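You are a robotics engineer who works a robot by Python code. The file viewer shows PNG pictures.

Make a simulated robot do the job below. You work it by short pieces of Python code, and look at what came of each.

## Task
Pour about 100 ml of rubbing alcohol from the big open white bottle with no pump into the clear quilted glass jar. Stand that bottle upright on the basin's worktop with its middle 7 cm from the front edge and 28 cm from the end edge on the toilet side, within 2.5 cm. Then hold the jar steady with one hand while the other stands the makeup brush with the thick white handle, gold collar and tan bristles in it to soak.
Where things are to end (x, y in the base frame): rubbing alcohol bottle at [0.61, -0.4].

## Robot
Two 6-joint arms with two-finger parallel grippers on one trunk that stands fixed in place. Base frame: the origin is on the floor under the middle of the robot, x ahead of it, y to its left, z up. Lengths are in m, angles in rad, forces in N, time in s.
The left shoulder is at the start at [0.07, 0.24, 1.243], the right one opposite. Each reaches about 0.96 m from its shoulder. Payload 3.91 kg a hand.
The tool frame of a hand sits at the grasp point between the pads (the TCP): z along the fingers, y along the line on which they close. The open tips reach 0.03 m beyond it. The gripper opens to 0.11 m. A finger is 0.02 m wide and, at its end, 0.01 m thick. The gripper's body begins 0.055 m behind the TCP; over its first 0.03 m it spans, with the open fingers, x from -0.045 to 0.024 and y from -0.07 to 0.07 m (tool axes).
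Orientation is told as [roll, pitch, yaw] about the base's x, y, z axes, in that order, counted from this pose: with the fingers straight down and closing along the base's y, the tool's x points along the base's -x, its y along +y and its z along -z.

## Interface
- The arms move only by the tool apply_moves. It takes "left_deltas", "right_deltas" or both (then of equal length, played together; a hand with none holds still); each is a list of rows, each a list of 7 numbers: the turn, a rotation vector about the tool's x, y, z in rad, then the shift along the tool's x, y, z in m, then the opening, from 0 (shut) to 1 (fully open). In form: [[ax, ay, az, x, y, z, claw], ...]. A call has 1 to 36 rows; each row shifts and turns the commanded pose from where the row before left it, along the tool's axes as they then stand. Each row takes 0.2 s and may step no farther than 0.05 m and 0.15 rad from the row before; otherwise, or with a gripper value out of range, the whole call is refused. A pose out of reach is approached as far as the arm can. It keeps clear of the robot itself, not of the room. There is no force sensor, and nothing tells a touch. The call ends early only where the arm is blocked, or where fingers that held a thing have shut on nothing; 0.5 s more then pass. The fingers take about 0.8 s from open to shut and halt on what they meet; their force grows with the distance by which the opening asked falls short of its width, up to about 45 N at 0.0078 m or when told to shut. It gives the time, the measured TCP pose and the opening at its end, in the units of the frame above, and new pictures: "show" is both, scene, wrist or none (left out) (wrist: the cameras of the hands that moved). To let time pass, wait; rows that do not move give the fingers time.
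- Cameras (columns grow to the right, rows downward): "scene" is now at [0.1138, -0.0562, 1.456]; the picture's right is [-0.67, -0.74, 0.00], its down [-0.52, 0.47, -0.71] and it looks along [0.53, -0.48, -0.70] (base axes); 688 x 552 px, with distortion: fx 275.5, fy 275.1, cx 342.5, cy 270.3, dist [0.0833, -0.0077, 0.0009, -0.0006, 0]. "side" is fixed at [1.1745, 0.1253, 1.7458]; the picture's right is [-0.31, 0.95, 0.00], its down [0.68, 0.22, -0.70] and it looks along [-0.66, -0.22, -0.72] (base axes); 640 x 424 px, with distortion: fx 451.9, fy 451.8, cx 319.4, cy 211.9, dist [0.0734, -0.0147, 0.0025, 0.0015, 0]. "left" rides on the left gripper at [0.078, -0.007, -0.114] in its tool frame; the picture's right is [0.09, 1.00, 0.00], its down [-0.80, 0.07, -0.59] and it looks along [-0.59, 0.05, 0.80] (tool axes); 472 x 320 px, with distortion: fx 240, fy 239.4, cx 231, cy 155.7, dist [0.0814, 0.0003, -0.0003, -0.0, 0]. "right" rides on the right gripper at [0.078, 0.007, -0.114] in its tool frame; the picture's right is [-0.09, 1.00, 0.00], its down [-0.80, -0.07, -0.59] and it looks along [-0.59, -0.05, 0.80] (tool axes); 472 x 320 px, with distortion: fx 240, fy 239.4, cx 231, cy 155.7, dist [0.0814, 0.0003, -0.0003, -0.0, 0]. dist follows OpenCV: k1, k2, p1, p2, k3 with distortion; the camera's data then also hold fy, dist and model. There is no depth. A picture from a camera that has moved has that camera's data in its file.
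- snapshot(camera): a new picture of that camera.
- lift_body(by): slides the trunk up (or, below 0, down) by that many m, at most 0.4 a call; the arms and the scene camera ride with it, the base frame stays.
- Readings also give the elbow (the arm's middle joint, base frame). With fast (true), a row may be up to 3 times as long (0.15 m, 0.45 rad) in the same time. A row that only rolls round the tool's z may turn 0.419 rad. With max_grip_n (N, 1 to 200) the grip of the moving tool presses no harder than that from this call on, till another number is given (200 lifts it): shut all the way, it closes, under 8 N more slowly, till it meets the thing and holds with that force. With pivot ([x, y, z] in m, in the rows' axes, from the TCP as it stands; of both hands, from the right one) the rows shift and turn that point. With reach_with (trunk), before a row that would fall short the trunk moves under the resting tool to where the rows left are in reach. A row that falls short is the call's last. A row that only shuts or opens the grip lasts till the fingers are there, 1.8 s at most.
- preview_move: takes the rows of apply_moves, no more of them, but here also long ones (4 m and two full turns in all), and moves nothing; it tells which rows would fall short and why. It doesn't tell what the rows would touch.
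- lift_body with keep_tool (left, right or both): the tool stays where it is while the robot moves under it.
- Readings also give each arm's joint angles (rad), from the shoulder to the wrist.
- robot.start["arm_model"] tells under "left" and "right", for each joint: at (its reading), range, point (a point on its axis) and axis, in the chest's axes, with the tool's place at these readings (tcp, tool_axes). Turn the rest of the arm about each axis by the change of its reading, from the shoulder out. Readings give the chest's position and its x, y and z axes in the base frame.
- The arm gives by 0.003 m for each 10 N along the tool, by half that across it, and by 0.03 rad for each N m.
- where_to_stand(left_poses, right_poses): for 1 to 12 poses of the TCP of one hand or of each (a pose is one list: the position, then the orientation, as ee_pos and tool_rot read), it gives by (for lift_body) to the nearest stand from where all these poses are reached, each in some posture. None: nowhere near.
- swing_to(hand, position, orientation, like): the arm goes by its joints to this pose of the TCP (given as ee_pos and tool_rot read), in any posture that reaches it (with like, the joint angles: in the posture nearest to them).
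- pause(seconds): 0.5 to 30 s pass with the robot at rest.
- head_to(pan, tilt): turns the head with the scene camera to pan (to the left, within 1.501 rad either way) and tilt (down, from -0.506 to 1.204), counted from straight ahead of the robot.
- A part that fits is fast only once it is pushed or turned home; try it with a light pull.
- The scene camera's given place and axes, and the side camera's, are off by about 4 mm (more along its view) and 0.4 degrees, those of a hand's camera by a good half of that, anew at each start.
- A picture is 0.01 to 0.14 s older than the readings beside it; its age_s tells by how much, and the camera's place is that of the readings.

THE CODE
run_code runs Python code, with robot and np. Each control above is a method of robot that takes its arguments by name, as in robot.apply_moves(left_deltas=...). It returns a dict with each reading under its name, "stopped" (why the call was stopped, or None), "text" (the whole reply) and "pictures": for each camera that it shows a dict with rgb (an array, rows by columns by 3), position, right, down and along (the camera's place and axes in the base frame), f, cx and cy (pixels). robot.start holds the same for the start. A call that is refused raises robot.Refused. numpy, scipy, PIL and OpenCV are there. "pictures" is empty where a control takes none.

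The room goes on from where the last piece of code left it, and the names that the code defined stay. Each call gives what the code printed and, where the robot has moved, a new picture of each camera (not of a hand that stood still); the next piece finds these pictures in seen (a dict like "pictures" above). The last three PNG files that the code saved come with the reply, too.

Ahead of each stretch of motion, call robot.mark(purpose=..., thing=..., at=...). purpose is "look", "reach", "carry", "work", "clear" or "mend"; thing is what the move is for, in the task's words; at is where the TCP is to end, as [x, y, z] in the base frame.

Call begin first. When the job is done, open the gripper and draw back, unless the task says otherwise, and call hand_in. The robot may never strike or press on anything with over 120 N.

Request:
begin()

```text
The code runs in /workdir/runs/start0.
t: 0.0
left_ee_pos: [0.4491, 0.377, 1.1318]
left_tool_rot: [0.001, 0.0, 0.001]
left_opening: 0.1099
left_joint angles: [-0.309, 2.515, 0.0, 2.131, 2.292, -0.838, 0.431]
left_elbow: [0.1888, 0.4792, 1.555]
right_ee_pos: [0.3338, -0.4285, 1.2134]
right_tool_rot: [0.0, -0.001, 0.003]
right_opening: 0.11
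right_joint angles: [0.445, 1.751, 0.0, 2.281, -1.145, 1.792, -2.428]
right_elbow: [0.0557, -0.6424, 1.3185]
trunk travel left (down, up): [-0.738, 0.202]
chest position: [0.0018, -0.0008, 1.2422]
chest axes: [[1.0, 0.0002, -0.0018], [-0.0002, 1.0, 0.0005], [0.0018, -0.0005, 1.0]]
head pan, tilt: [-0.738, 0.778]
at 0 s; pictures: scene, right, left, side
```

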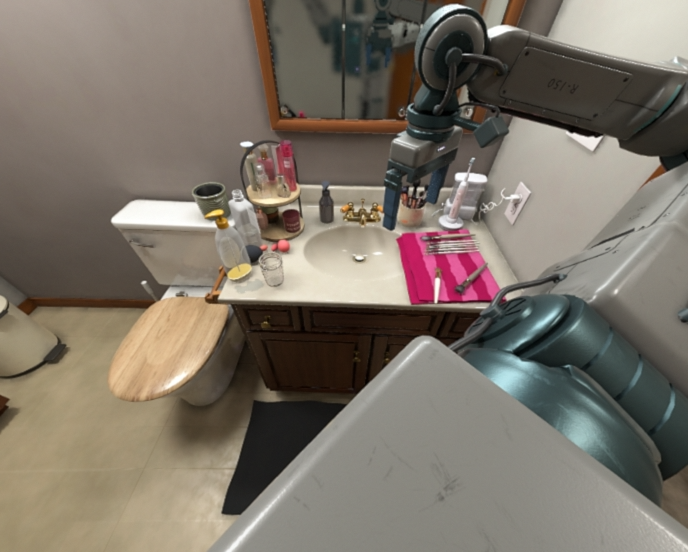

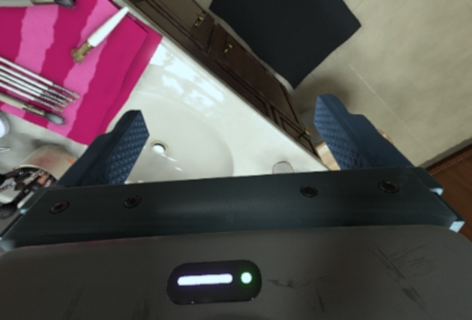

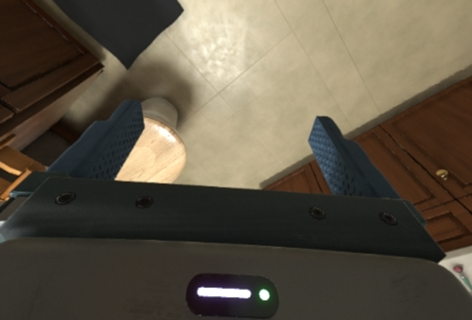

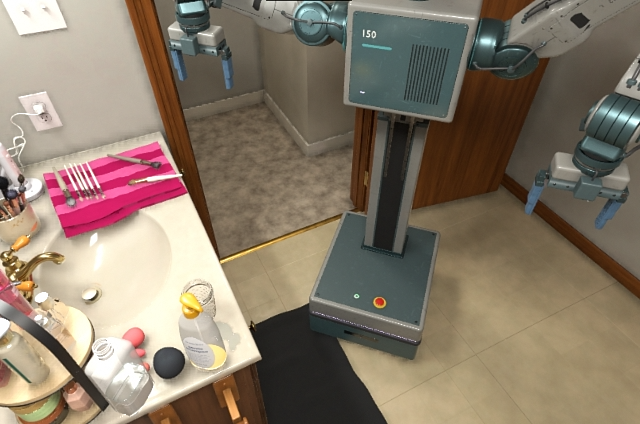

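```python
import cv2, json
from PIL import Image
S=robot.start
print(S.keys())
print(S['arm_model'])
for k,v in S['pictures'].items():
    print(k,{a:b for a,b in v.items() if a!='rgb'})
def crop(p,box,sc,name):
    im=Image.fromarray(p['rgb'] if isinstance(p,dict) else p).crop(box)
    im=im.resize((int(im.width*sc),int(im.height*sc)),Image.BICUBIC); im.save(name)
P0=S['pictures']
crop(P0['scene'],(190,130,370,320),6,'a.png')
crop(P0['side'],(0,230,290,424),4.5,'b.png')
crop(P0['scene'],(370,150,550,330),6,'c.png')
```

```text
dict_keys(['stopped', 'text', 't', 'left_ee_pos', 'left_tool_rot', 'left_opening', 'left_joint angles', 'left_elbow', 'right_ee_pos', 'right_tool_rot', 'right_opening', 'right_joint angles', 'right_elbow', 'trunk travel left (down, up)', 'chest position', 'chest axes', 'head pan, tilt', 'pictures', 'arm_model'])
{'left': {'at': [-0.3098, 2.51502, 0.0, 2.13017, 2.29232, -0.83793, 0.43127], 'range': [[-1.15192, 2.96706], [-0.40143, 2.56563], [0.0, 0.0], [0.03491, 2.51327], [-2.86234, 2.86234], [-2.00713, 2.00713], [-3.00197, 3.00197]], 'point': [[0.0677, 0.1664, 0.0007], [0.0677, 0.2406, 0.0007], [0.0979, 0.3128, 0.0956], [0.1874, 0.4812, 0.311], [0.2797, 0.4553, 0.2441], [0.4456, 0.379, 0.081], [0.4458, 0.379, 0.026]], 'axis': [[0.0, -1.0, 0.0005], [0.953, -0.0002, -0.303], [0.0, 0.0, 0.0], [-0.1777, 0.8097, -0.5592], [-0.6774, 0.3116, 0.6664], [-0.4185, -0.9082, -0.0008], [-0.0036, 0.0008, 1.0]], 'slides': [False, False, False, False, False, False, False], 'tcp': [0.4462, 0.3789, -0.109], 'tool_axes': [[-1.0, 0.0005, -0.0036], [0.0005, 1.0, -0.0008], [0.0036, -0.0008, -1.0]]}, 'right': {'at': [0.44454, 1.75144, 0.0, 2.28027, -1.14581, 1.79263, -2.42723], 'range': [[-1.15192, 2.96706], [-0.40143, 2.56563], [0.0, 0.0], [0.03491, 2.51327], [-2.86234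, 2.86234], [-2.00713, 2.00713], [-3.00197, 3.00197]], 'point': [[0.0677, -0.1652, 0.0009], [0.0677, -0.2394, 0.0009], [0.0582, -0.3604, 0.0209], [0.054, -0.6427, 0.0762], [0.1492, -0.5837, 0.1098], [0.3291, -0.4268, 0.1641], [0.3292, -0.4269, 0.1091]], 'axis': [[0.0, -1.0, 0.0005], [-0.902, -0.0002, -0.4317], [0.0, 0.0, 0.0], [-0.4247, 0.1801, 0.8873], [0.7348, 0.641, 0.2216], [-0.6569, 0.754, -0.0027], [0.0031, -0.0009, -1.0]], 'slides': [False, False, False, False, False, False, False], 'tcp': [0.3297, -0.427, -0.0259], 'tool_axes': [[-1.0, -0.0023, -0.0031], [-0.0023, 1.0, -0.0009], [0.0031, -0.0009, -1.0]]}}
scene {'position': array([ 0.1138, -0.0562,  1.456 ]), 'right': array([-0.6728, -0.7398,  0.0009]), 'down': array([-0.5211,  0.4731, -0.7104]), 'along': array([ 0.5251, -0.4784, -0.7038]), 'f': 275.5, 'cx': 342.5, 'cy': 270.3, 'fy': 275.1, 'dist': array([ 0.0833, -0.0077,  0.0009, -0.0006,  0.    ]), 'model': 'radial', 'age_s': 0.04}
right {'position': array([ 0.2559, -0.4219,  1.3282]), 'right': array([8.630e-02, 9.962e-01, 3.000e-04]), 'down': array([ 0.8015, -0.0697,  0.5939]), 'along': array([ 0.5917, -0.0512, -0.8046]), 'f': 240.0, 'cx': 231.0, 'cy': 155.7, 'fy': 239.4, 'dist': array([ 0.0814,  0.0003, -0.0003, -0.    ,  0.    ]), 'model': 'radial', 'age_s': 0.043}
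left {'position': array([0.3741, 0.3723, 1.2465]), 'right': array([-0.0875,  0.9961, -0.0011]), 'down': array([0.8008, 0.071 , 0.5946]), 'along': array([ 0.5923,  0.0511, -0.804 ]), 'f': 240.0, 'cx': 231.0, 'cy': 155.7, 'fy': 239.4, 'dist': array([ 0.0814,  0.0003, -0.0003, -0.    ,  0.    ]), 'model': 'radial', 'age_s': 0.019}
side {'position': array([1.1745, 0.1253, 1.7458]), 'right': array([-0.3106,  0.9505,  0.    ]), 'down': array([ 0.6804,  0.2224, -0.6982]), 'along': array([-0.6637, -0.2169, -0.7159]), 'f': 451.9, 'cx': 319.4, 'cy': 211.9, 'fy': 451.8, 'dist': array([ 0.0734, -0.0147,  0.0025,  0.0015,  0.    ]), 'model': 'radial', 'age_s': 0.026}
at 0 s; pictures: a.png, b.png, c.png
```

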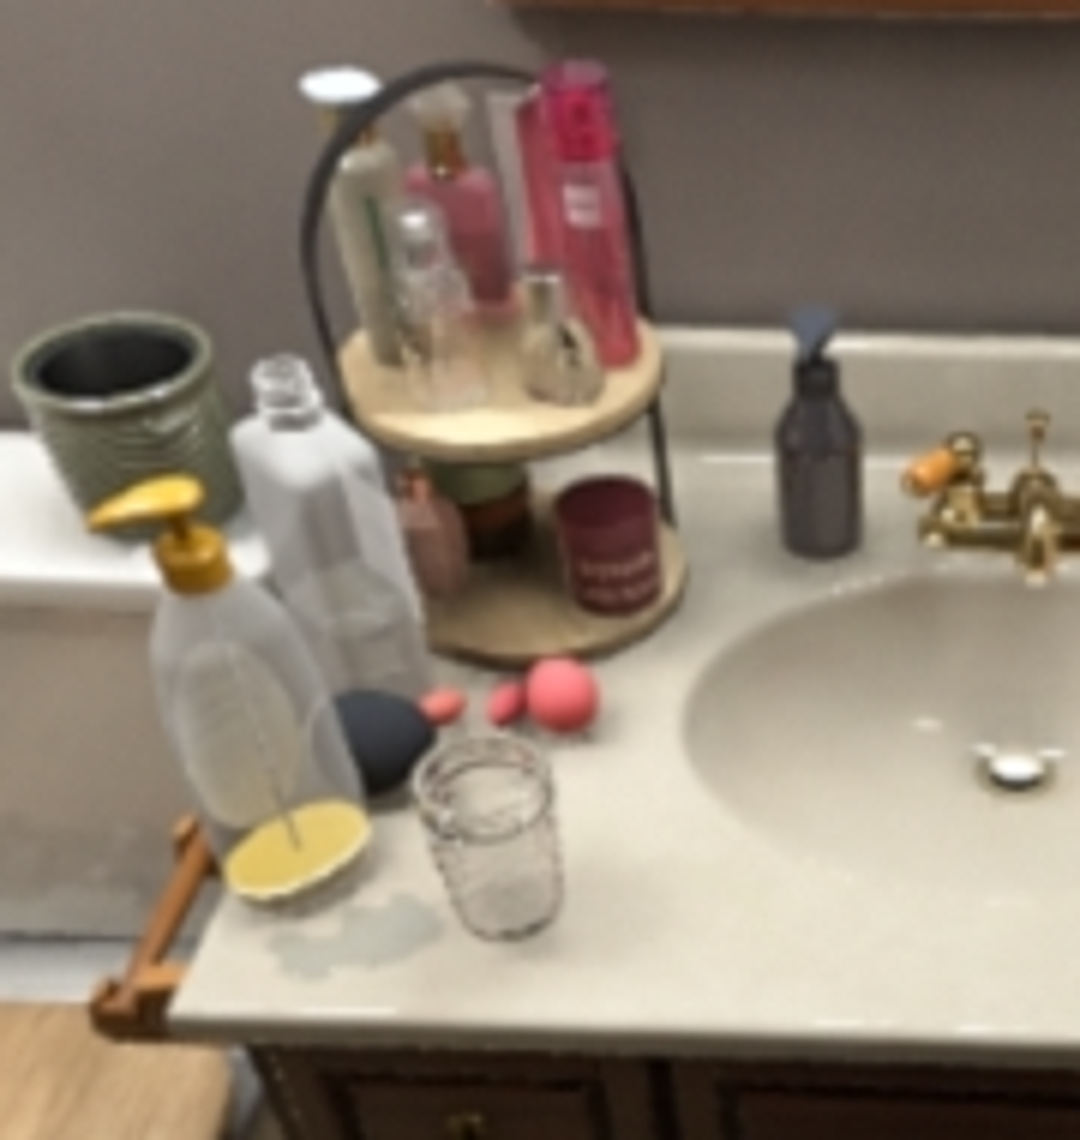

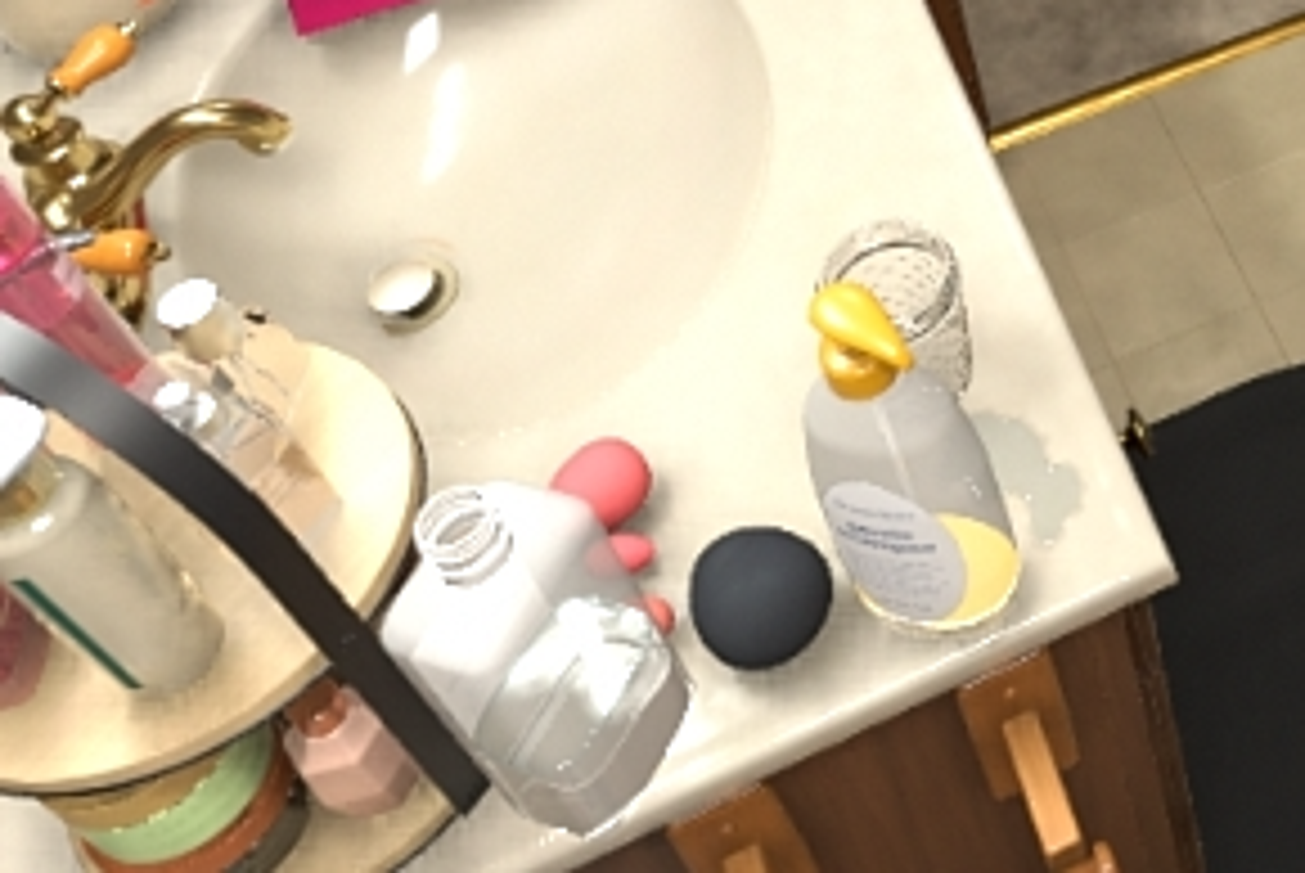

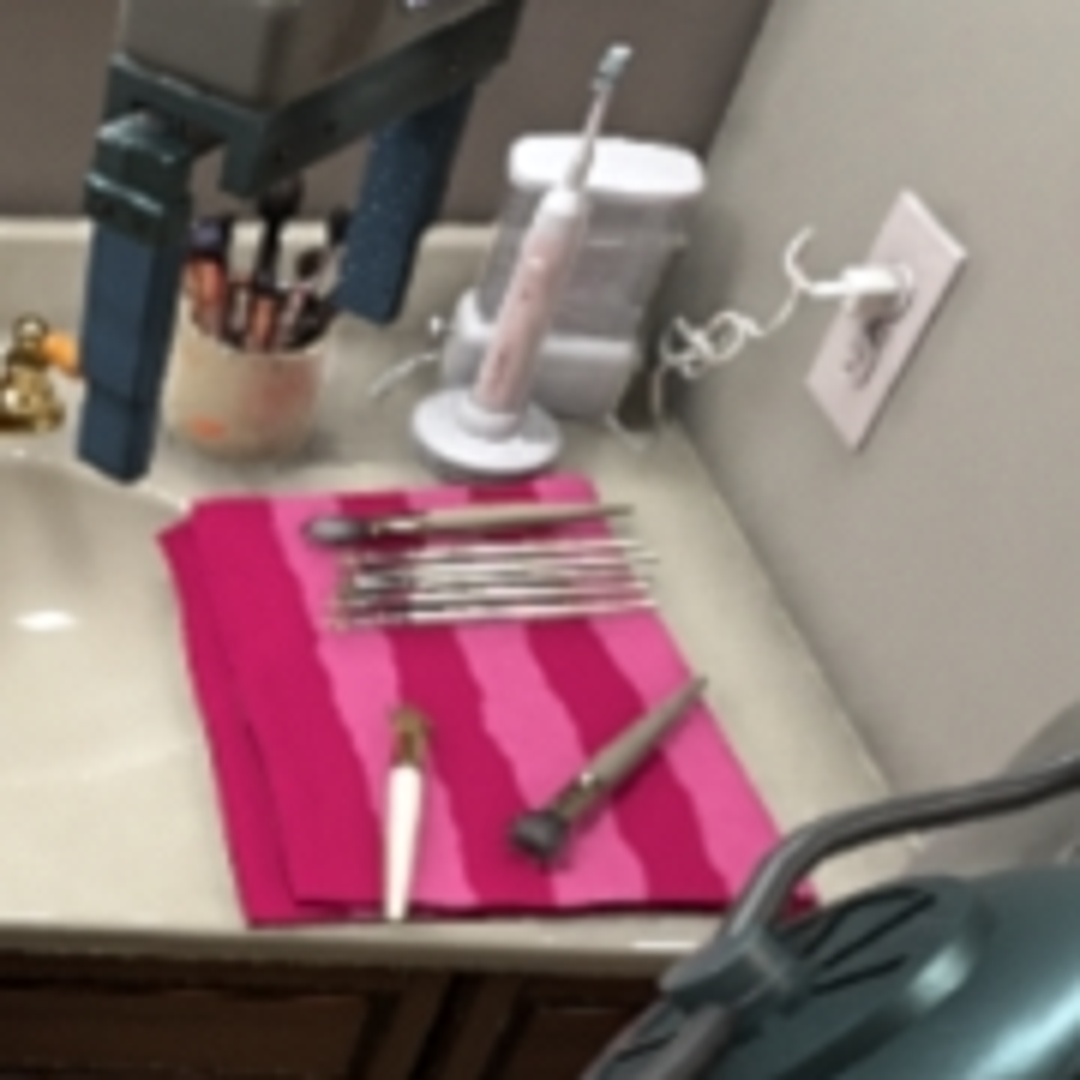

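```python
from scipy.spatial.transform import Rotation as Rot
def K(p): return np.array([[p['f'],0,p['cx']],[0,p.get('fy',p['f']),p['cy']],[0,0,1.]])
def Rc(p):
    M=np.array([p['right'],p['down'],p['along']]).T
    u,s,v=np.linalg.svd(M); return u@v
def ray(p,uv):
    n=cv2.undistortPointsIter(np.array([[uv]],float),K(p),np.array(p['dist'],float),None,None,(3,50,1e-9))[0,0]
    d=Rc(p)@np.array([n[0],n[1],1]); return np.array(p['position']),d/np.linalg.norm(d)
def proj(p,X):
    X=np.atleast_2d(np.array(X,float)); c=(X-p['position'])@Rc(p)
    return cv2.projectPoints(c,np.zeros(3),np.zeros(3),K(p),np.array(p['dist'],float))[0][:,0]
def onz(p,uv,z):
    o,d=ray(p,uv); return o+d*(z-o[2])/d[2]
def tri(*obs):
    A=np.zeros((3,3));b=np.zeros(3);rs=[]
    for p,uv in obs:
        o,d=ray(p,uv);M=np.eye(3)-np.outer(d,d);A+=M;b+=M@o;rs.append((o,M))
    X=np.linalg.solve(A,b); return X.round(4),[round(float(np.linalg.norm(M@(X-o))),4) for o,M in rs]
def un(box,sc,xy): return (box[0]+(xy[0]+.5)/sc-.5,box[1]+(xy[1]+.5)/sc-.5)
sa=lambda x,y:(P0['scene'],un((190,130),6,(x,y)))
sb=lambda x,y:(P0['side'],un((0,230),4.5,(x,y)))
print('corner',tri(sa(165,1022),sb(1177,572)))
print('mouth',tri(sa(281,372),sb(457,516)))
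print('drain',tri(sa(1016,768),sb(403,290)))
print('jar top',tri(sa(484,785),sb(888,282)))
print('black sponge',tri(sa(378,738),sb(762,597)))
print('pink sponge',tri(sa(562,694),sb(605,481)))
print('pump collar',tri(sa(190,548),sb(857,360)))
print('pump tip',tri(sa(92,520),sb(907,362)))
print('tap',tri(sa(1038,570),sb(275,130)))
print('perf',tri(sa(541,270),sb(187,302)))
crop(P0['side'],(0,110,220,260),6,'a.png')
crop(P0['right'],(0,0,340,220),4,'b.png')
crop(P0['scene'],(100,100,560,420),2.6,'c.png')
```

```text
corner (array([ 0.763 , -0.1415,  0.8008]), [0.0031, 0.0031])
mouth (array([ 0.9199, -0.3484,  1.0192]), [0.0041, 0.0041])
drain (array([ 0.6931, -0.6812,  0.6968]), [0.0071, 0.0071])
jar top (array([ 0.7091, -0.3098,  0.8959]), [0.0036, 0.0036])
black sponge (array([ 0.8473, -0.3127,  0.8342]), [0.002, 0.002])
pink sponge (array([ 0.8171, -0.4163,  0.8304]), [0.0044, 0.0044])
pump collar (array([ 0.8107, -0.2441,  1.0128]), [0.0023, 0.0023])
pump tip (array([ 0.818, -0.212,  1.038]), [0.0023, 0.0023])
tap (array([ 0.6978, -0.6948,  0.8516]), [0.006, 0.006])
perf (array([ 0.8832, -0.4876,  1.0459]), [0.0057, 0.0057])
at 0 s; pictures: a.png, b.png, c.png
```

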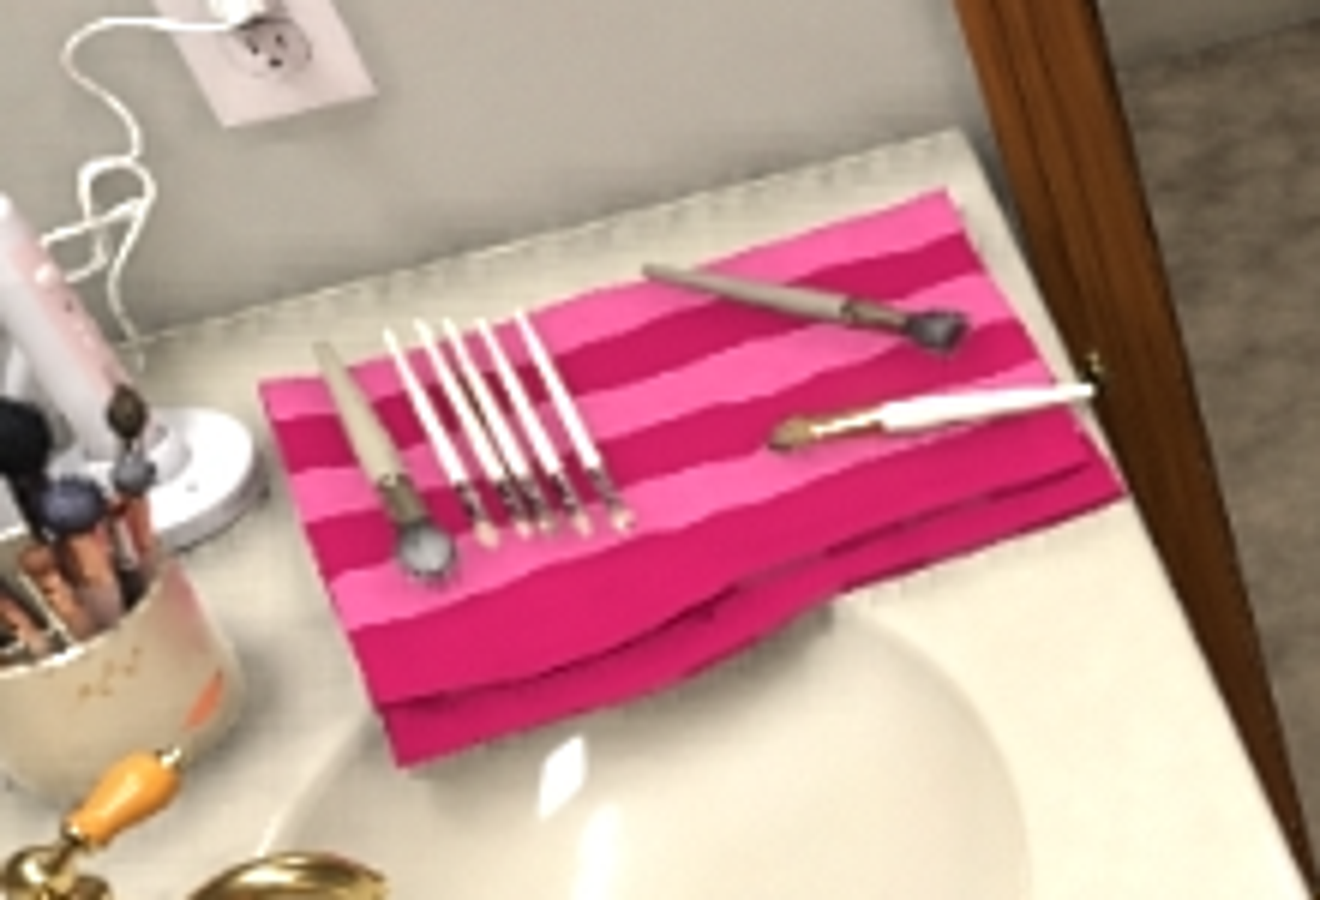

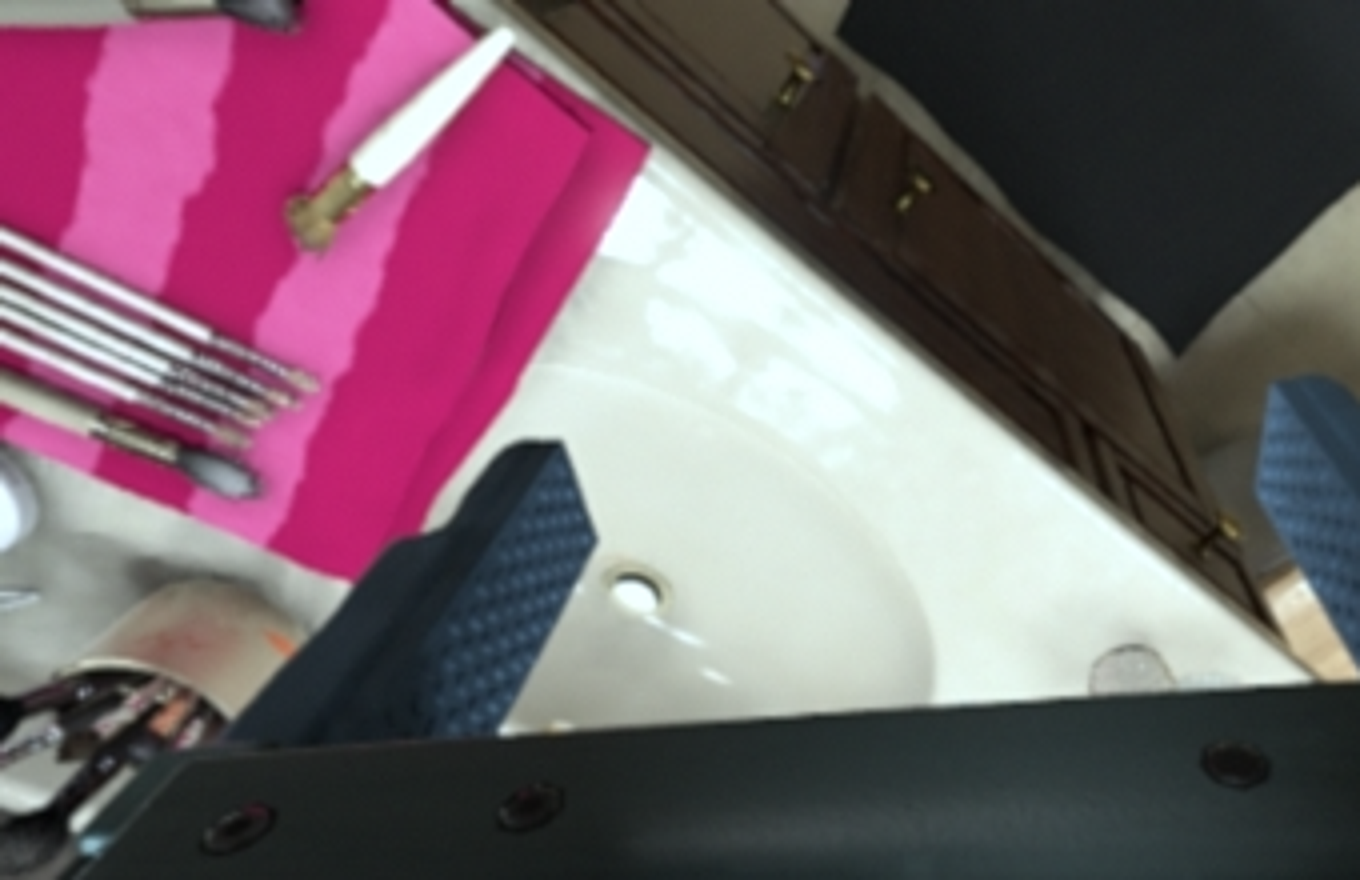

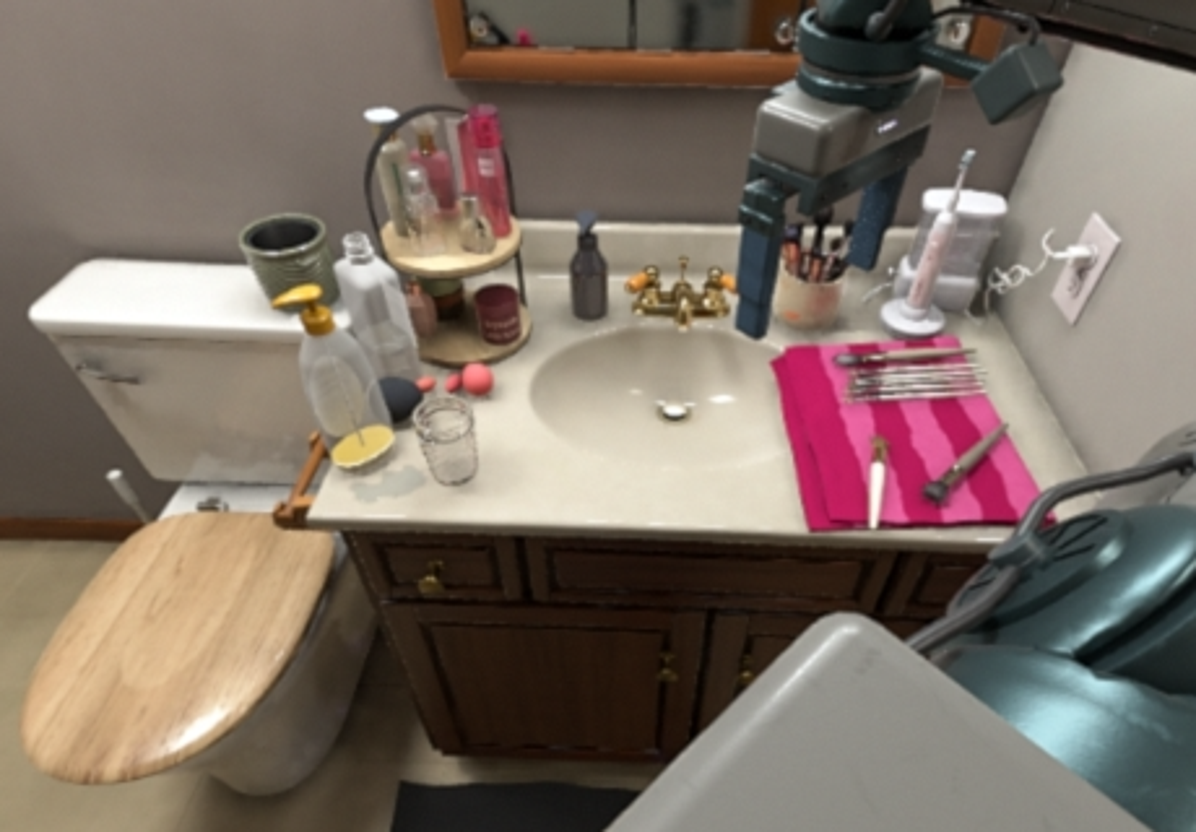

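```python
def snap(cam,n=6):
    ps=[robot.snapshot(camera=cam)['pictures'][cam] for i in range(n)]
    p=dict(ps[-1]); p['rgb']=np.mean([q['rgb'].astype(float) for q in ps],0).round().astype(np.uint8); return p
A={c:snap(c,8) for c in ['scene','side','right','left']}
for c in A: print(c,A[c]['position'],A[c]['along'])
crop(A['side'],(150,10,250,100),10,'a.png')
crop(A['side'],(510,140,640,240),9,'b.png')
crop(A['scene'],(205,170,305,310),9,'c.png')
```

```text
scene [ 0.1138 -0.0562  1.456 ] [ 0.5251 -0.4784 -0.7038]
side [1.1745 0.1253 1.7458] [-0.6637 -0.2169 -0.7159]
right [ 0.2559 -0.4219  1.3282] [ 0.5917 -0.0512 -0.8046]
left [0.3741 0.3723 1.2465] [ 0.5923  0.0511 -0.804 ]
at 0 s; pictures: a.png, b.png, c.png
```

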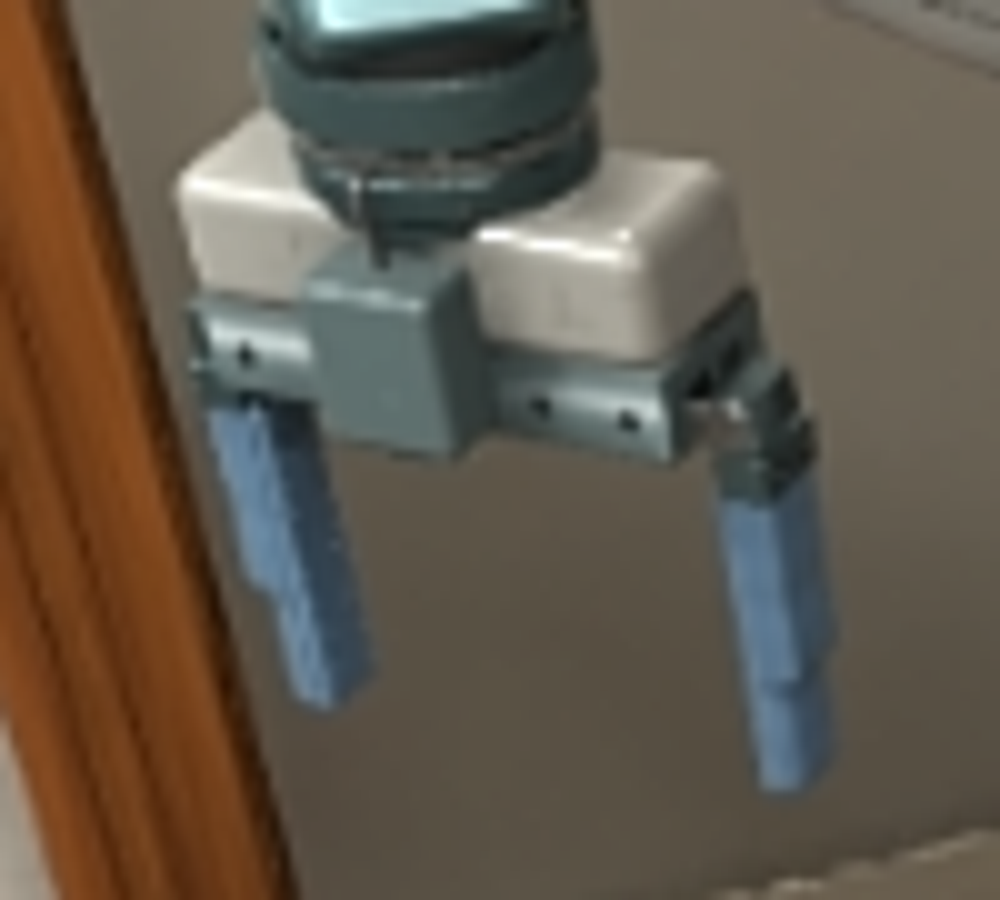

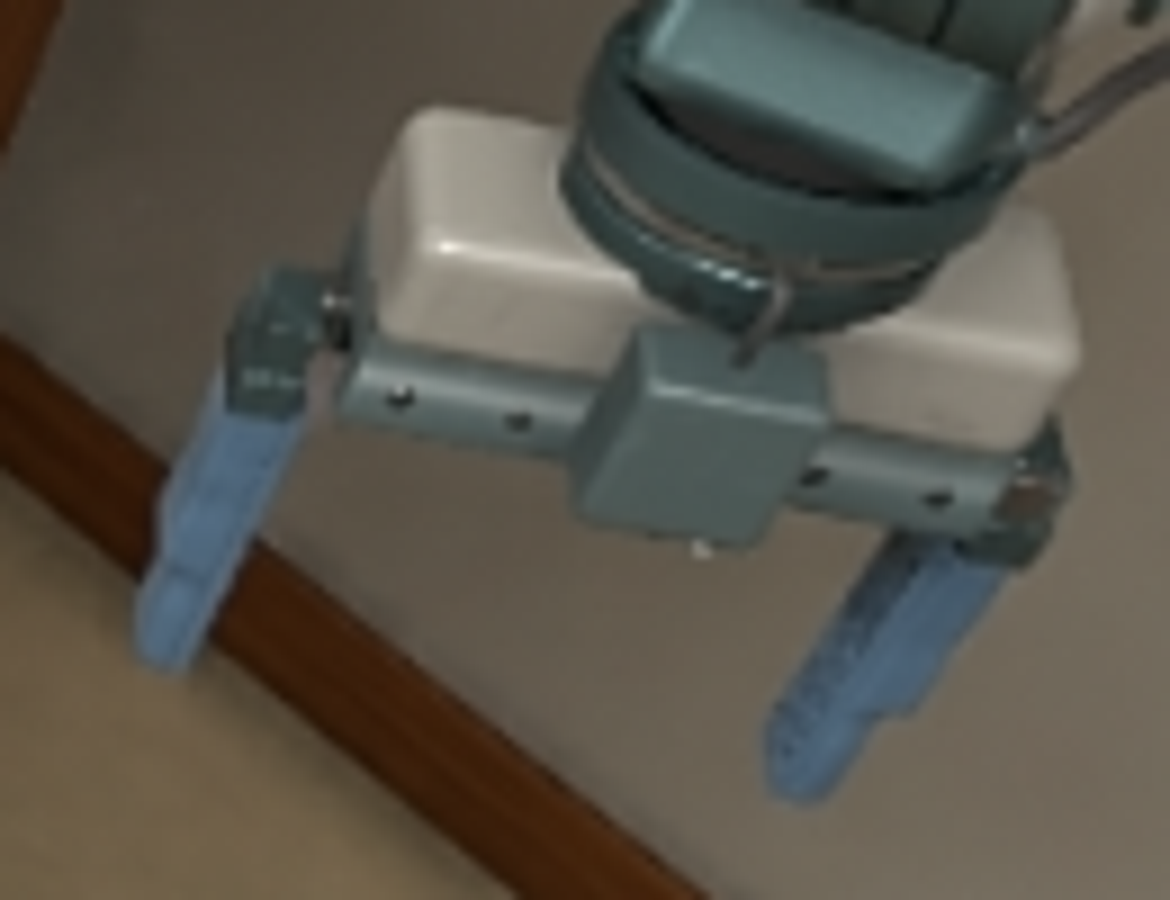

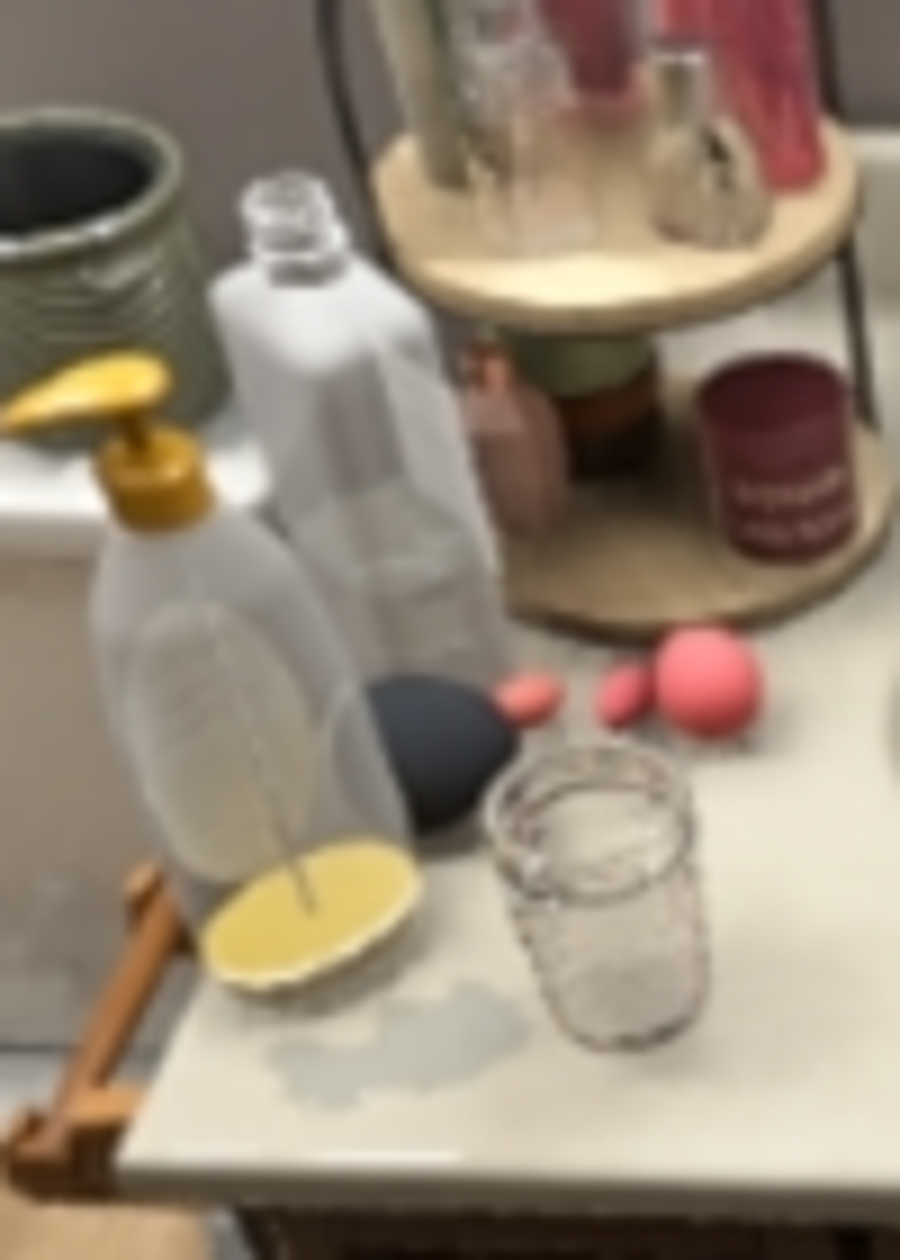

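```python
R0=np.diag([-1.,1,-1])
def Rtool(rpy): return Rot.from_euler('xyz',rpy).as_matrix()@R0
def rpy(R): return Rot.from_matrix(R@R0.T).as_euler('xyz')
def view(p,box,sc,name,lines=[],pts=[],grid=0):
    im=Image.fromarray(p['rgb']).crop(box); im=np.array(im.resize((int(im.width*sc),int(im.height*sc)),Image.LANCZOS))
    f=lambda uv:((np.array(uv)-np.array(box[:2])+.5)*sc-.5)
    for L in lines:
        q=f(proj(p,L)); cv2.polylines(im,[(q*8).astype(np.int32)],False,(0,255,0),1,cv2.LINE_AA,3)
    for X in pts:
        q=f(proj(p,X))[0]; cv2.circle(im,tuple(int(a) for a in q),3,(0,0,255),-1)
    if name: Image.fromarray(im).save(name)
    return im
def fingers(pos,R,op):
    L=[]
    for s in(1,-1):
        L.append([np.array(pos)+R@np.array([x,s*(op/2+y),0.03]) for x,y in[(-.01,0),(.01,0),(.01,.01),(-.01,.01),(-.01,0)]])
    return L
FR=fingers(S['right_ee_pos'],Rtool(S['right_tool_rot']),.11);FL=fingers(S['left_ee_pos'],Rtool(S['left_tool_rot']),.11)
i1=view(A['side'],(160,50,260,100),10,None,FR); i2=view(A['side'],(520,180,620,240),10,None,FL)
Image.fromarray(np.vstack([i1,i2])).save('a.png')
view(A['scene'],(370,170,540,320),8,'b.png',FR)
view(A['right'],(0,0,350,180),4,'c.png',FR);
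```

```text
at 0 s; pictures: a.png, b.png, c.png
```

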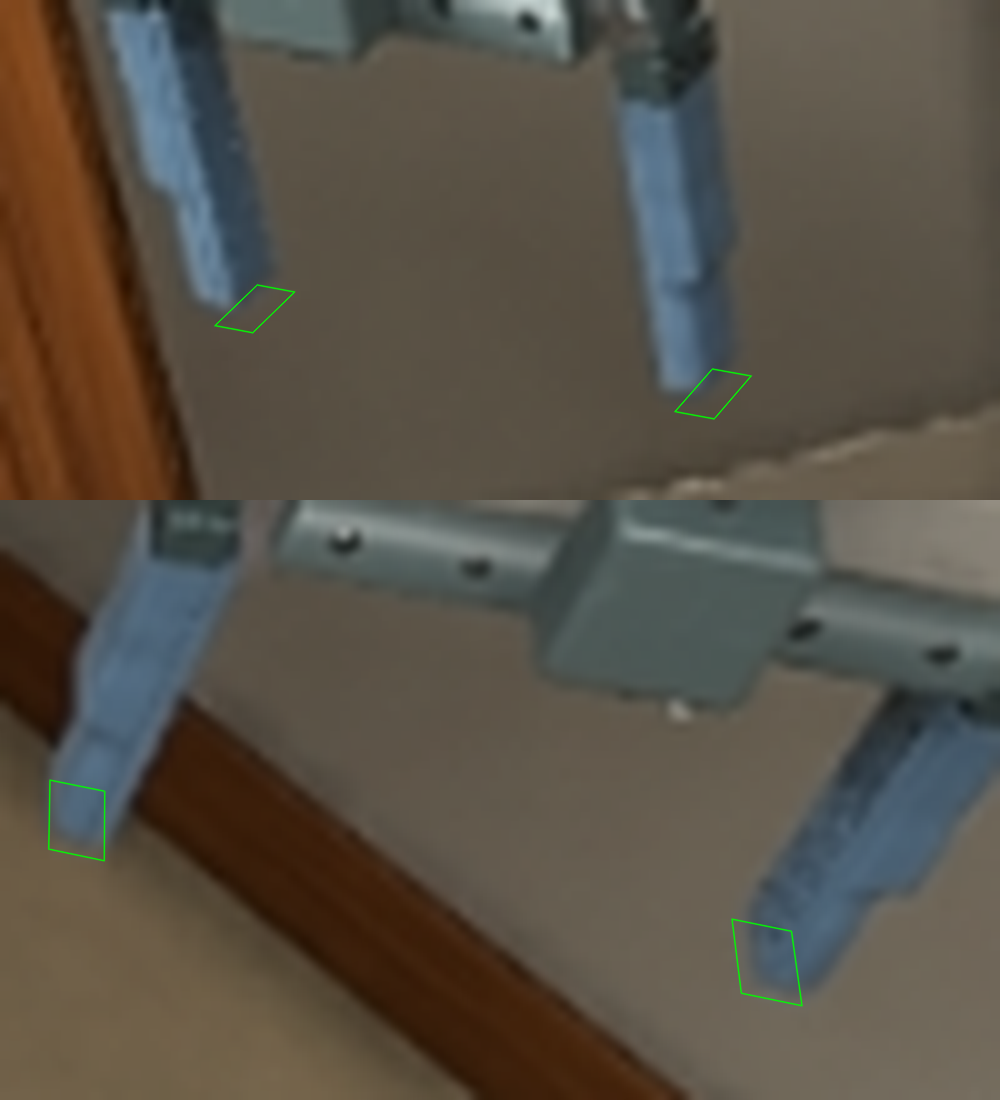

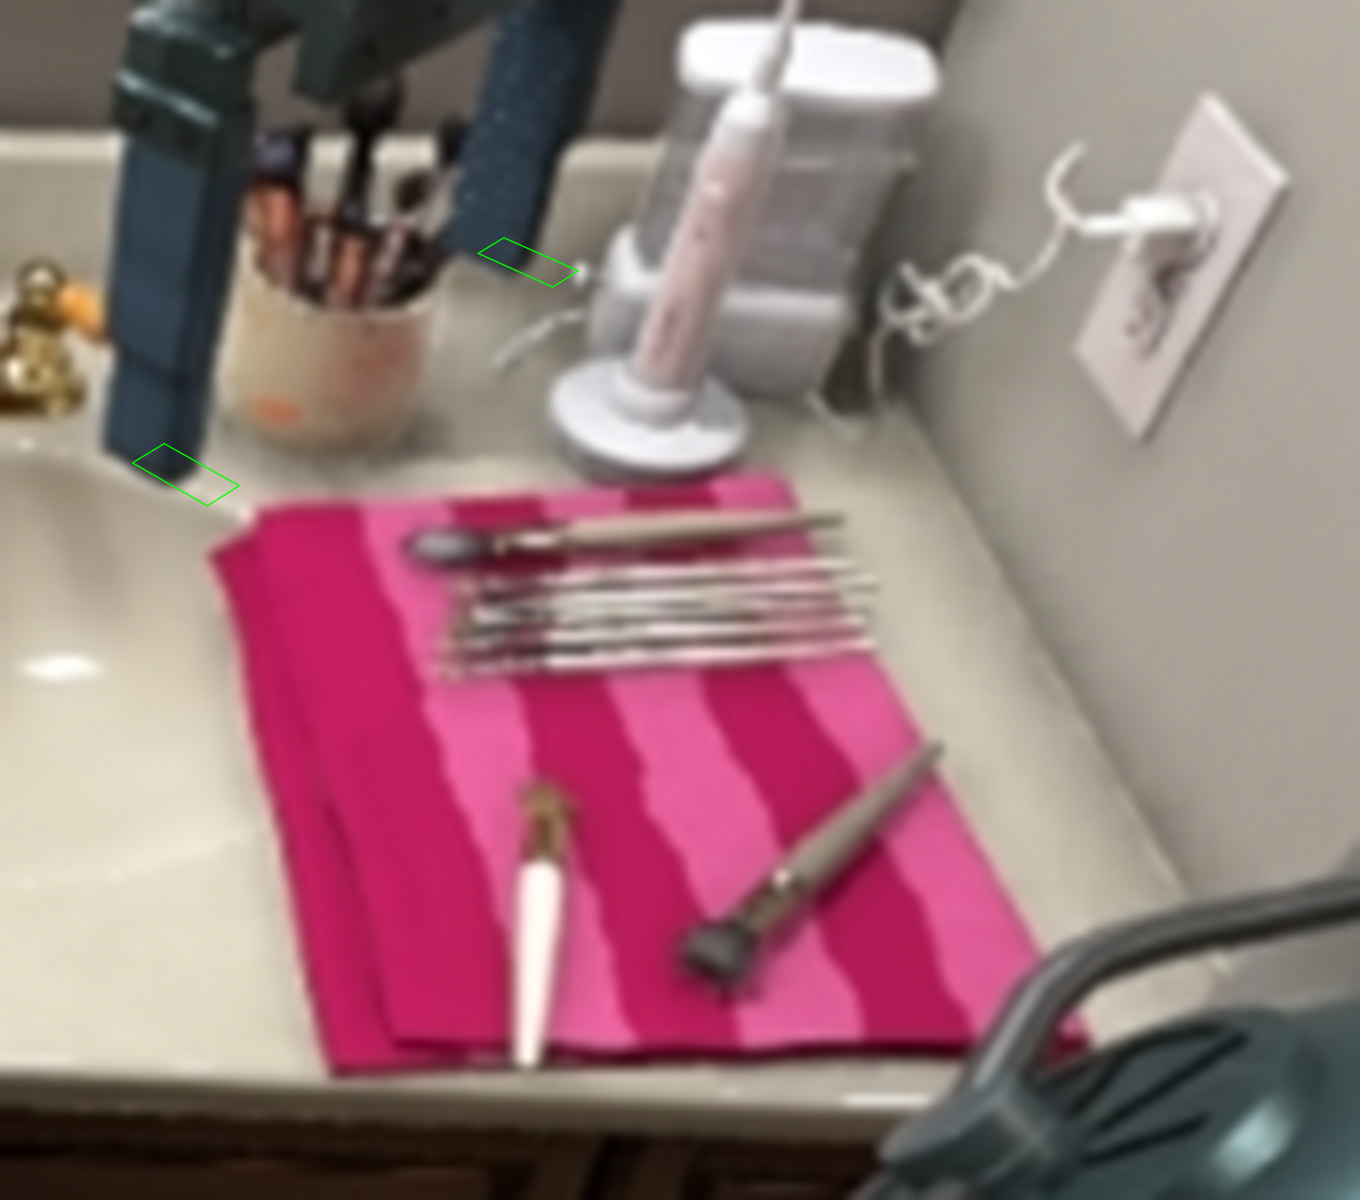

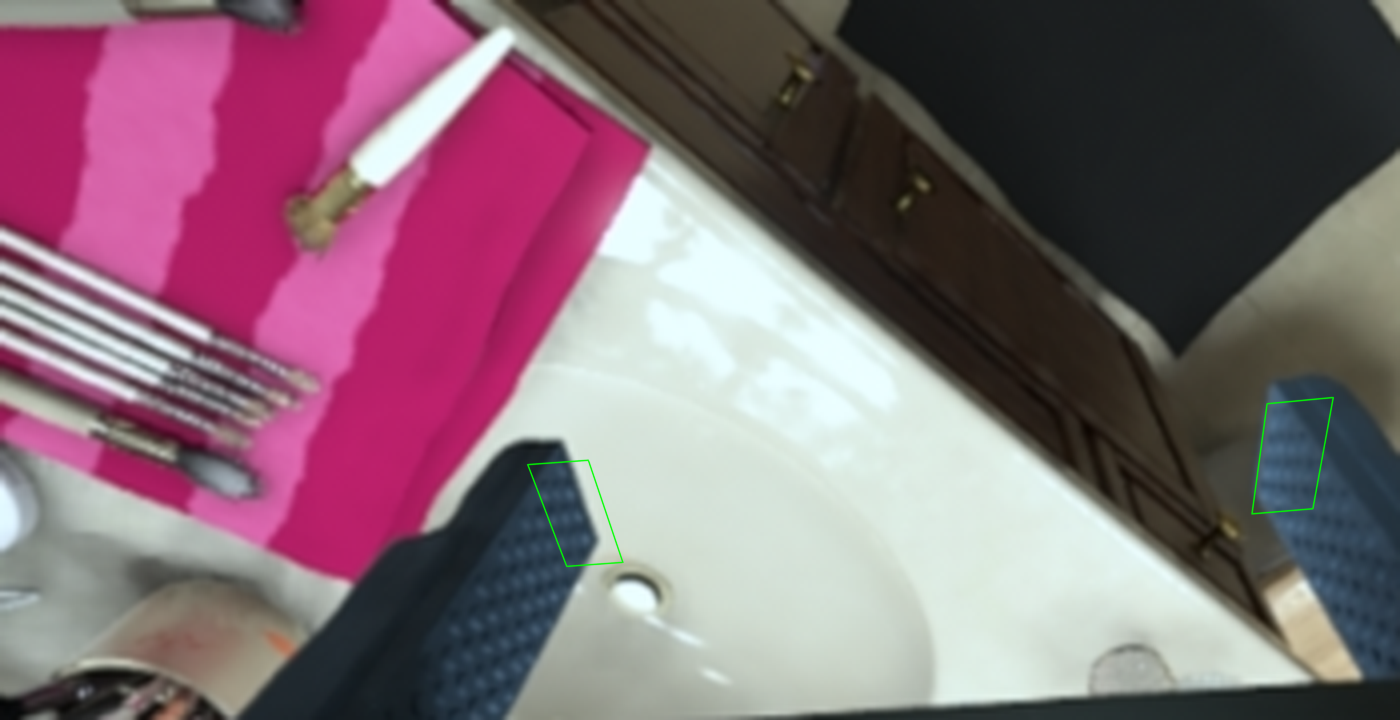

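```python
from scipy.optimize import least_squares
s_a=lambda x,y:('scene',un((190,130),6,(x,y)))
s_b=lambda x,y:('side',un((0,230),4.5,(x,y)))
s_t=lambda x,y:('scene',un((370,170),8,(x,y)))
d_t=lambda x,y:('side',un((0,110),6,(x,y)))
r_t=lambda x,y:('right',un((0,0),4,(x,y)))
OB={'corner':[s_a(165,1022),s_b(1177,572)],
'mouth':[s_a(281,372),s_b(457,516)],
'drain':[s_a(1016,768),s_b(405,292),r_t(637,592)],
'jar':[s_a(484,785),s_b(888,282)],
'bsponge':[s_a(378,738),s_b(762,597)],
'psponge':[s_a(562,694),s_b(605,481)],
'collar':[s_a(190,548),s_b(857,358)],
'ptip':[s_a(92,520),s_b(907,362)],
'perf':[s_a(541,270),s_b(187,302)],
'bend':[s_t(527,1064),d_t(1092,390),r_t(507,33)],
'bcol':[s_t(541,862),d_t(884,417),r_t(363,175)],
'btip':[s_t(548,785),d_t(770,440),r_t(298,236)],
'tc1':[s_t(331,1074),d_t(1126,494),r_t(652,148)],
'tc2':[s_t(394,1037),d_t(1092,461),r_t(590,127)],
'tc3':[s_t(209,555),d_t(397,768)],
'tc4':[s_t(786,474),d_t(258,381)],
'gend':[s_t(941,744),d_t(643,270)],
'g2end':[s_t(845,518),d_t(319,342)],
'g2head':[s_t(446,547),d_t(426,552),r_t(222,474)],
'w1':[s_t(548,662),d_t(593,465),r_t(213,337)],
'w1end':[s_t(877,646),d_t(519,313)],
'sock1':[s_t(1141,440),d_t(377,95)],
'sock2':[s_t(1074,350),d_t(225,127)],
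'orange':[s_t(277,410),d_t(206,700),r_t(281,641)],
}
pR,RR=np.array(S['right_ee_pos']),Rtool(S['right_tool_rot']);pL,RL=np.array(S['left_ee_pos']),Rtool(S['left_tool_rot'])
KN=[('side',un((160,50),10,(215,305)),pR,RR,(-.01,-.06)),('side',un((160,50),10,(680,391)),pR,RR,(-.01,.06)),
('side',un((520,180),10,(82,345)),pL,RL,(-.01,-.06)),('side',un((520,180),10,(788,490)),pL,RL,(-.01,.06)),
(*s_t(103,447),pR,RR,(-.01,.065)),(*s_t(172,490),pR,RR,(.01,.065)),(*s_t(518,270),pR,RR,(.01,-.055)),
(*r_t(563,440),pR,RR,(.01,-.055)),(*r_t(598,541),pR,RR,(-.01,-.055)),(*r_t(1270,379),pR,RR,(.01,.055)),(*r_t(1254,488),pR,RR,(-.01,.055))]
def corr(p,c):
    q=dict(p);R=Rc(p);q['position']=np.array(p['position'])+R@c[3:6];R=R@Rot.from_rotvec(c[:3]).as_matrix()
    q['right'],q['down'],q['along']=R.T;return q
cams=['scene','side','right'];names=list(OB)
X0=np.array([tri(*[(A[c],uv) for c,uv in OB[n]])[0] for n in names])
def res(x,v=False):
    C={c:corr(A[c],x[6*i:6*i+6]) for i,c in enumerate(cams)};r=[]
    for i,c in enumerate(cams):
        k=.6 if c=='right' else 1
        r+=list(x[6*i:6*i+3]/(.006*k))+list(x[6*i+3:6*i+6]/(np.array([.003,.003,.005])*k))
    tz=x[18];r.append((tz-.028)/.003);dR=x[19:22];dL=x[22:25];r+=list(x[19:25]/.001)
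    X=x[25:].reshape(-1,3)
    for n,Xi in zip(names,X):
        e=[proj(C[c],Xi)[0]-uv for c,uv in OB[n]];r+=list(np.ravel(e)/.5)
        if v:print(n,Xi.round(4),np.round(e,1).tolist())
    for c,uv,p,R,(a,b) in KN:
        e=proj(C[c],p+(dR if p is pR else dL)+R@[a,b,tz])[0]-uv;r+=list(e/.7)
        if v:print(c,e.round(1))
    return np.array(r)
sol=least_squares(res,np.r_[np.zeros(18),.028,np.zeros(6),X0.ravel()],loss='soft_l1',x_scale=.003)
res(sol.x,True);print(sol.x[:18].reshape(3,6).round(4),sol.x[18:25].round(4))
CC={c:sol.x[6*i:6*i+6] for i,c in enumerate(cams)};CC['left']=np.zeros(6)
C={c:corr(A[c],CC[c]) for c in A}
PT=dict(zip(names,sol.x[25:].reshape(-1,3)))
```

```text
corner [ 0.759  -0.1443  0.7934] [[0.0, -0.0], [0.0, 0.0]]
mouth [ 0.9161 -0.353   1.0133] [[0.1, -0.1], [0.1, 0.0]]
drain [ 0.6862 -0.6911  0.6836] [[0.3, -0.0], [0.2, 0.1], [-0.1, 0.3]]
jar [ 0.7048 -0.3136  0.8891] [[0.1, -0.1], [0.1, 0.0]]
bsponge [ 0.8429 -0.3165  0.8254] [[-0.5, 0.8], [-0.4, -0.2]]
psponge [ 0.8125 -0.4219  0.8221] [[0.0, -0.0], [0.0, 0.0]]
collar [ 0.8065 -0.2471  1.0077] [[-0.2, 0.3], [-0.2, -0.1]]
ptip [ 0.8145 -0.2147  1.0327] [[-0.2, 0.3], [-0.2, -0.1]]
perf [ 0.879  -0.4938  1.0406] [[0.4, -0.7], [0.2, 0.2]]
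bend [ 0.298  -0.6072  0.8186] [[-0.1, -0.7], [-0.5, 0.2], [0.2, -0.5]]
bcol [ 0.3493 -0.694   0.8208] [[0.0, 0.3], [-0.4, -0.3], [0.2, 0.0]]
btip [ 0.3759 -0.7422  0.8133] [[0.0, 0.3], [0.1, -0.0], [-0.1, 0.2]]
tc1 [ 0.3482 -0.5611  0.804 ] [[-0.2, -0.6], [0.0, 0.2], [0.0, -0.3]]
tc2 [ 0.3374 -0.5856  0.8111] [[0.3, 0.3], [-0.3, -0.1], [0.2, 0.2]]
tc3 [ 0.5946 -0.7972  0.7815] [[0.2, -0.4], [0.2, 0.2]]
tc4 [ 0.4211 -1.0041  0.8178] [[-0.1, 0.2], [-0.1, -0.2]]
gend [ 0.2811 -0.8844  0.8138] [[-0.0, 0.0], [-0.0, -0.0]]
g2end [ 0.3861 -0.9976  0.8162] [[0.1, -0.2], [0.1, 0.1]]
g2head [ 0.4981 -0.844   0.8162] [[0.3, -0.2], [0.1, 0.1], [0.0, 0.0]]
w1 [ 0.4215 -0.8082  0.8153] [[-0.3, -0.2], [0.6, 0.3], [-0.4, 0.0]]
w1end [ 0.3305 -0.924   0.8129] [[-0.2, 0.3], [-0.1, -0.2]]
sock1 [ 0.2921 -0.9959  0.908 ] [[-0.1, 0.2], [-0.1, -0.2]]
sock2 [ 0.3416 -1.0432  0.9088] [[0.1, -0.2], [0.1, 0.2]]
orange [ 0.6118 -0.8628  0.8246] [[0.6, 0.2], [-0.0, -0.0], [0.2, 0.2]]
side [ 0.5 -0.3]
side [ 0.4 -0.2]
side [ 0.3 -0.1]
side [-0.3  0.1]
scene [-0.2 -0.1]
scene [ 0.4 -0.2]
scene [-0.3  0.6]
right [-0.1 -0.9]
right [0.6 0.8]
right [-0.2 -0.4]
right [-0.3  1.4]
[[-0.0015  0.0117  0.0003  0.0004  0.0019 -0.0068]
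 [-0.0011  0.0017 -0.0023 -0.0005  0.0002  0.0052]
 [-0.0036  0.0019 -0.      0.0012  0.0033  0.0037]] [ 0.0275 -0.0003 -0.0002  0.     -0.     -0.0001  0.    ]
at 0 s; pictures: none, as the robot has not moved
```

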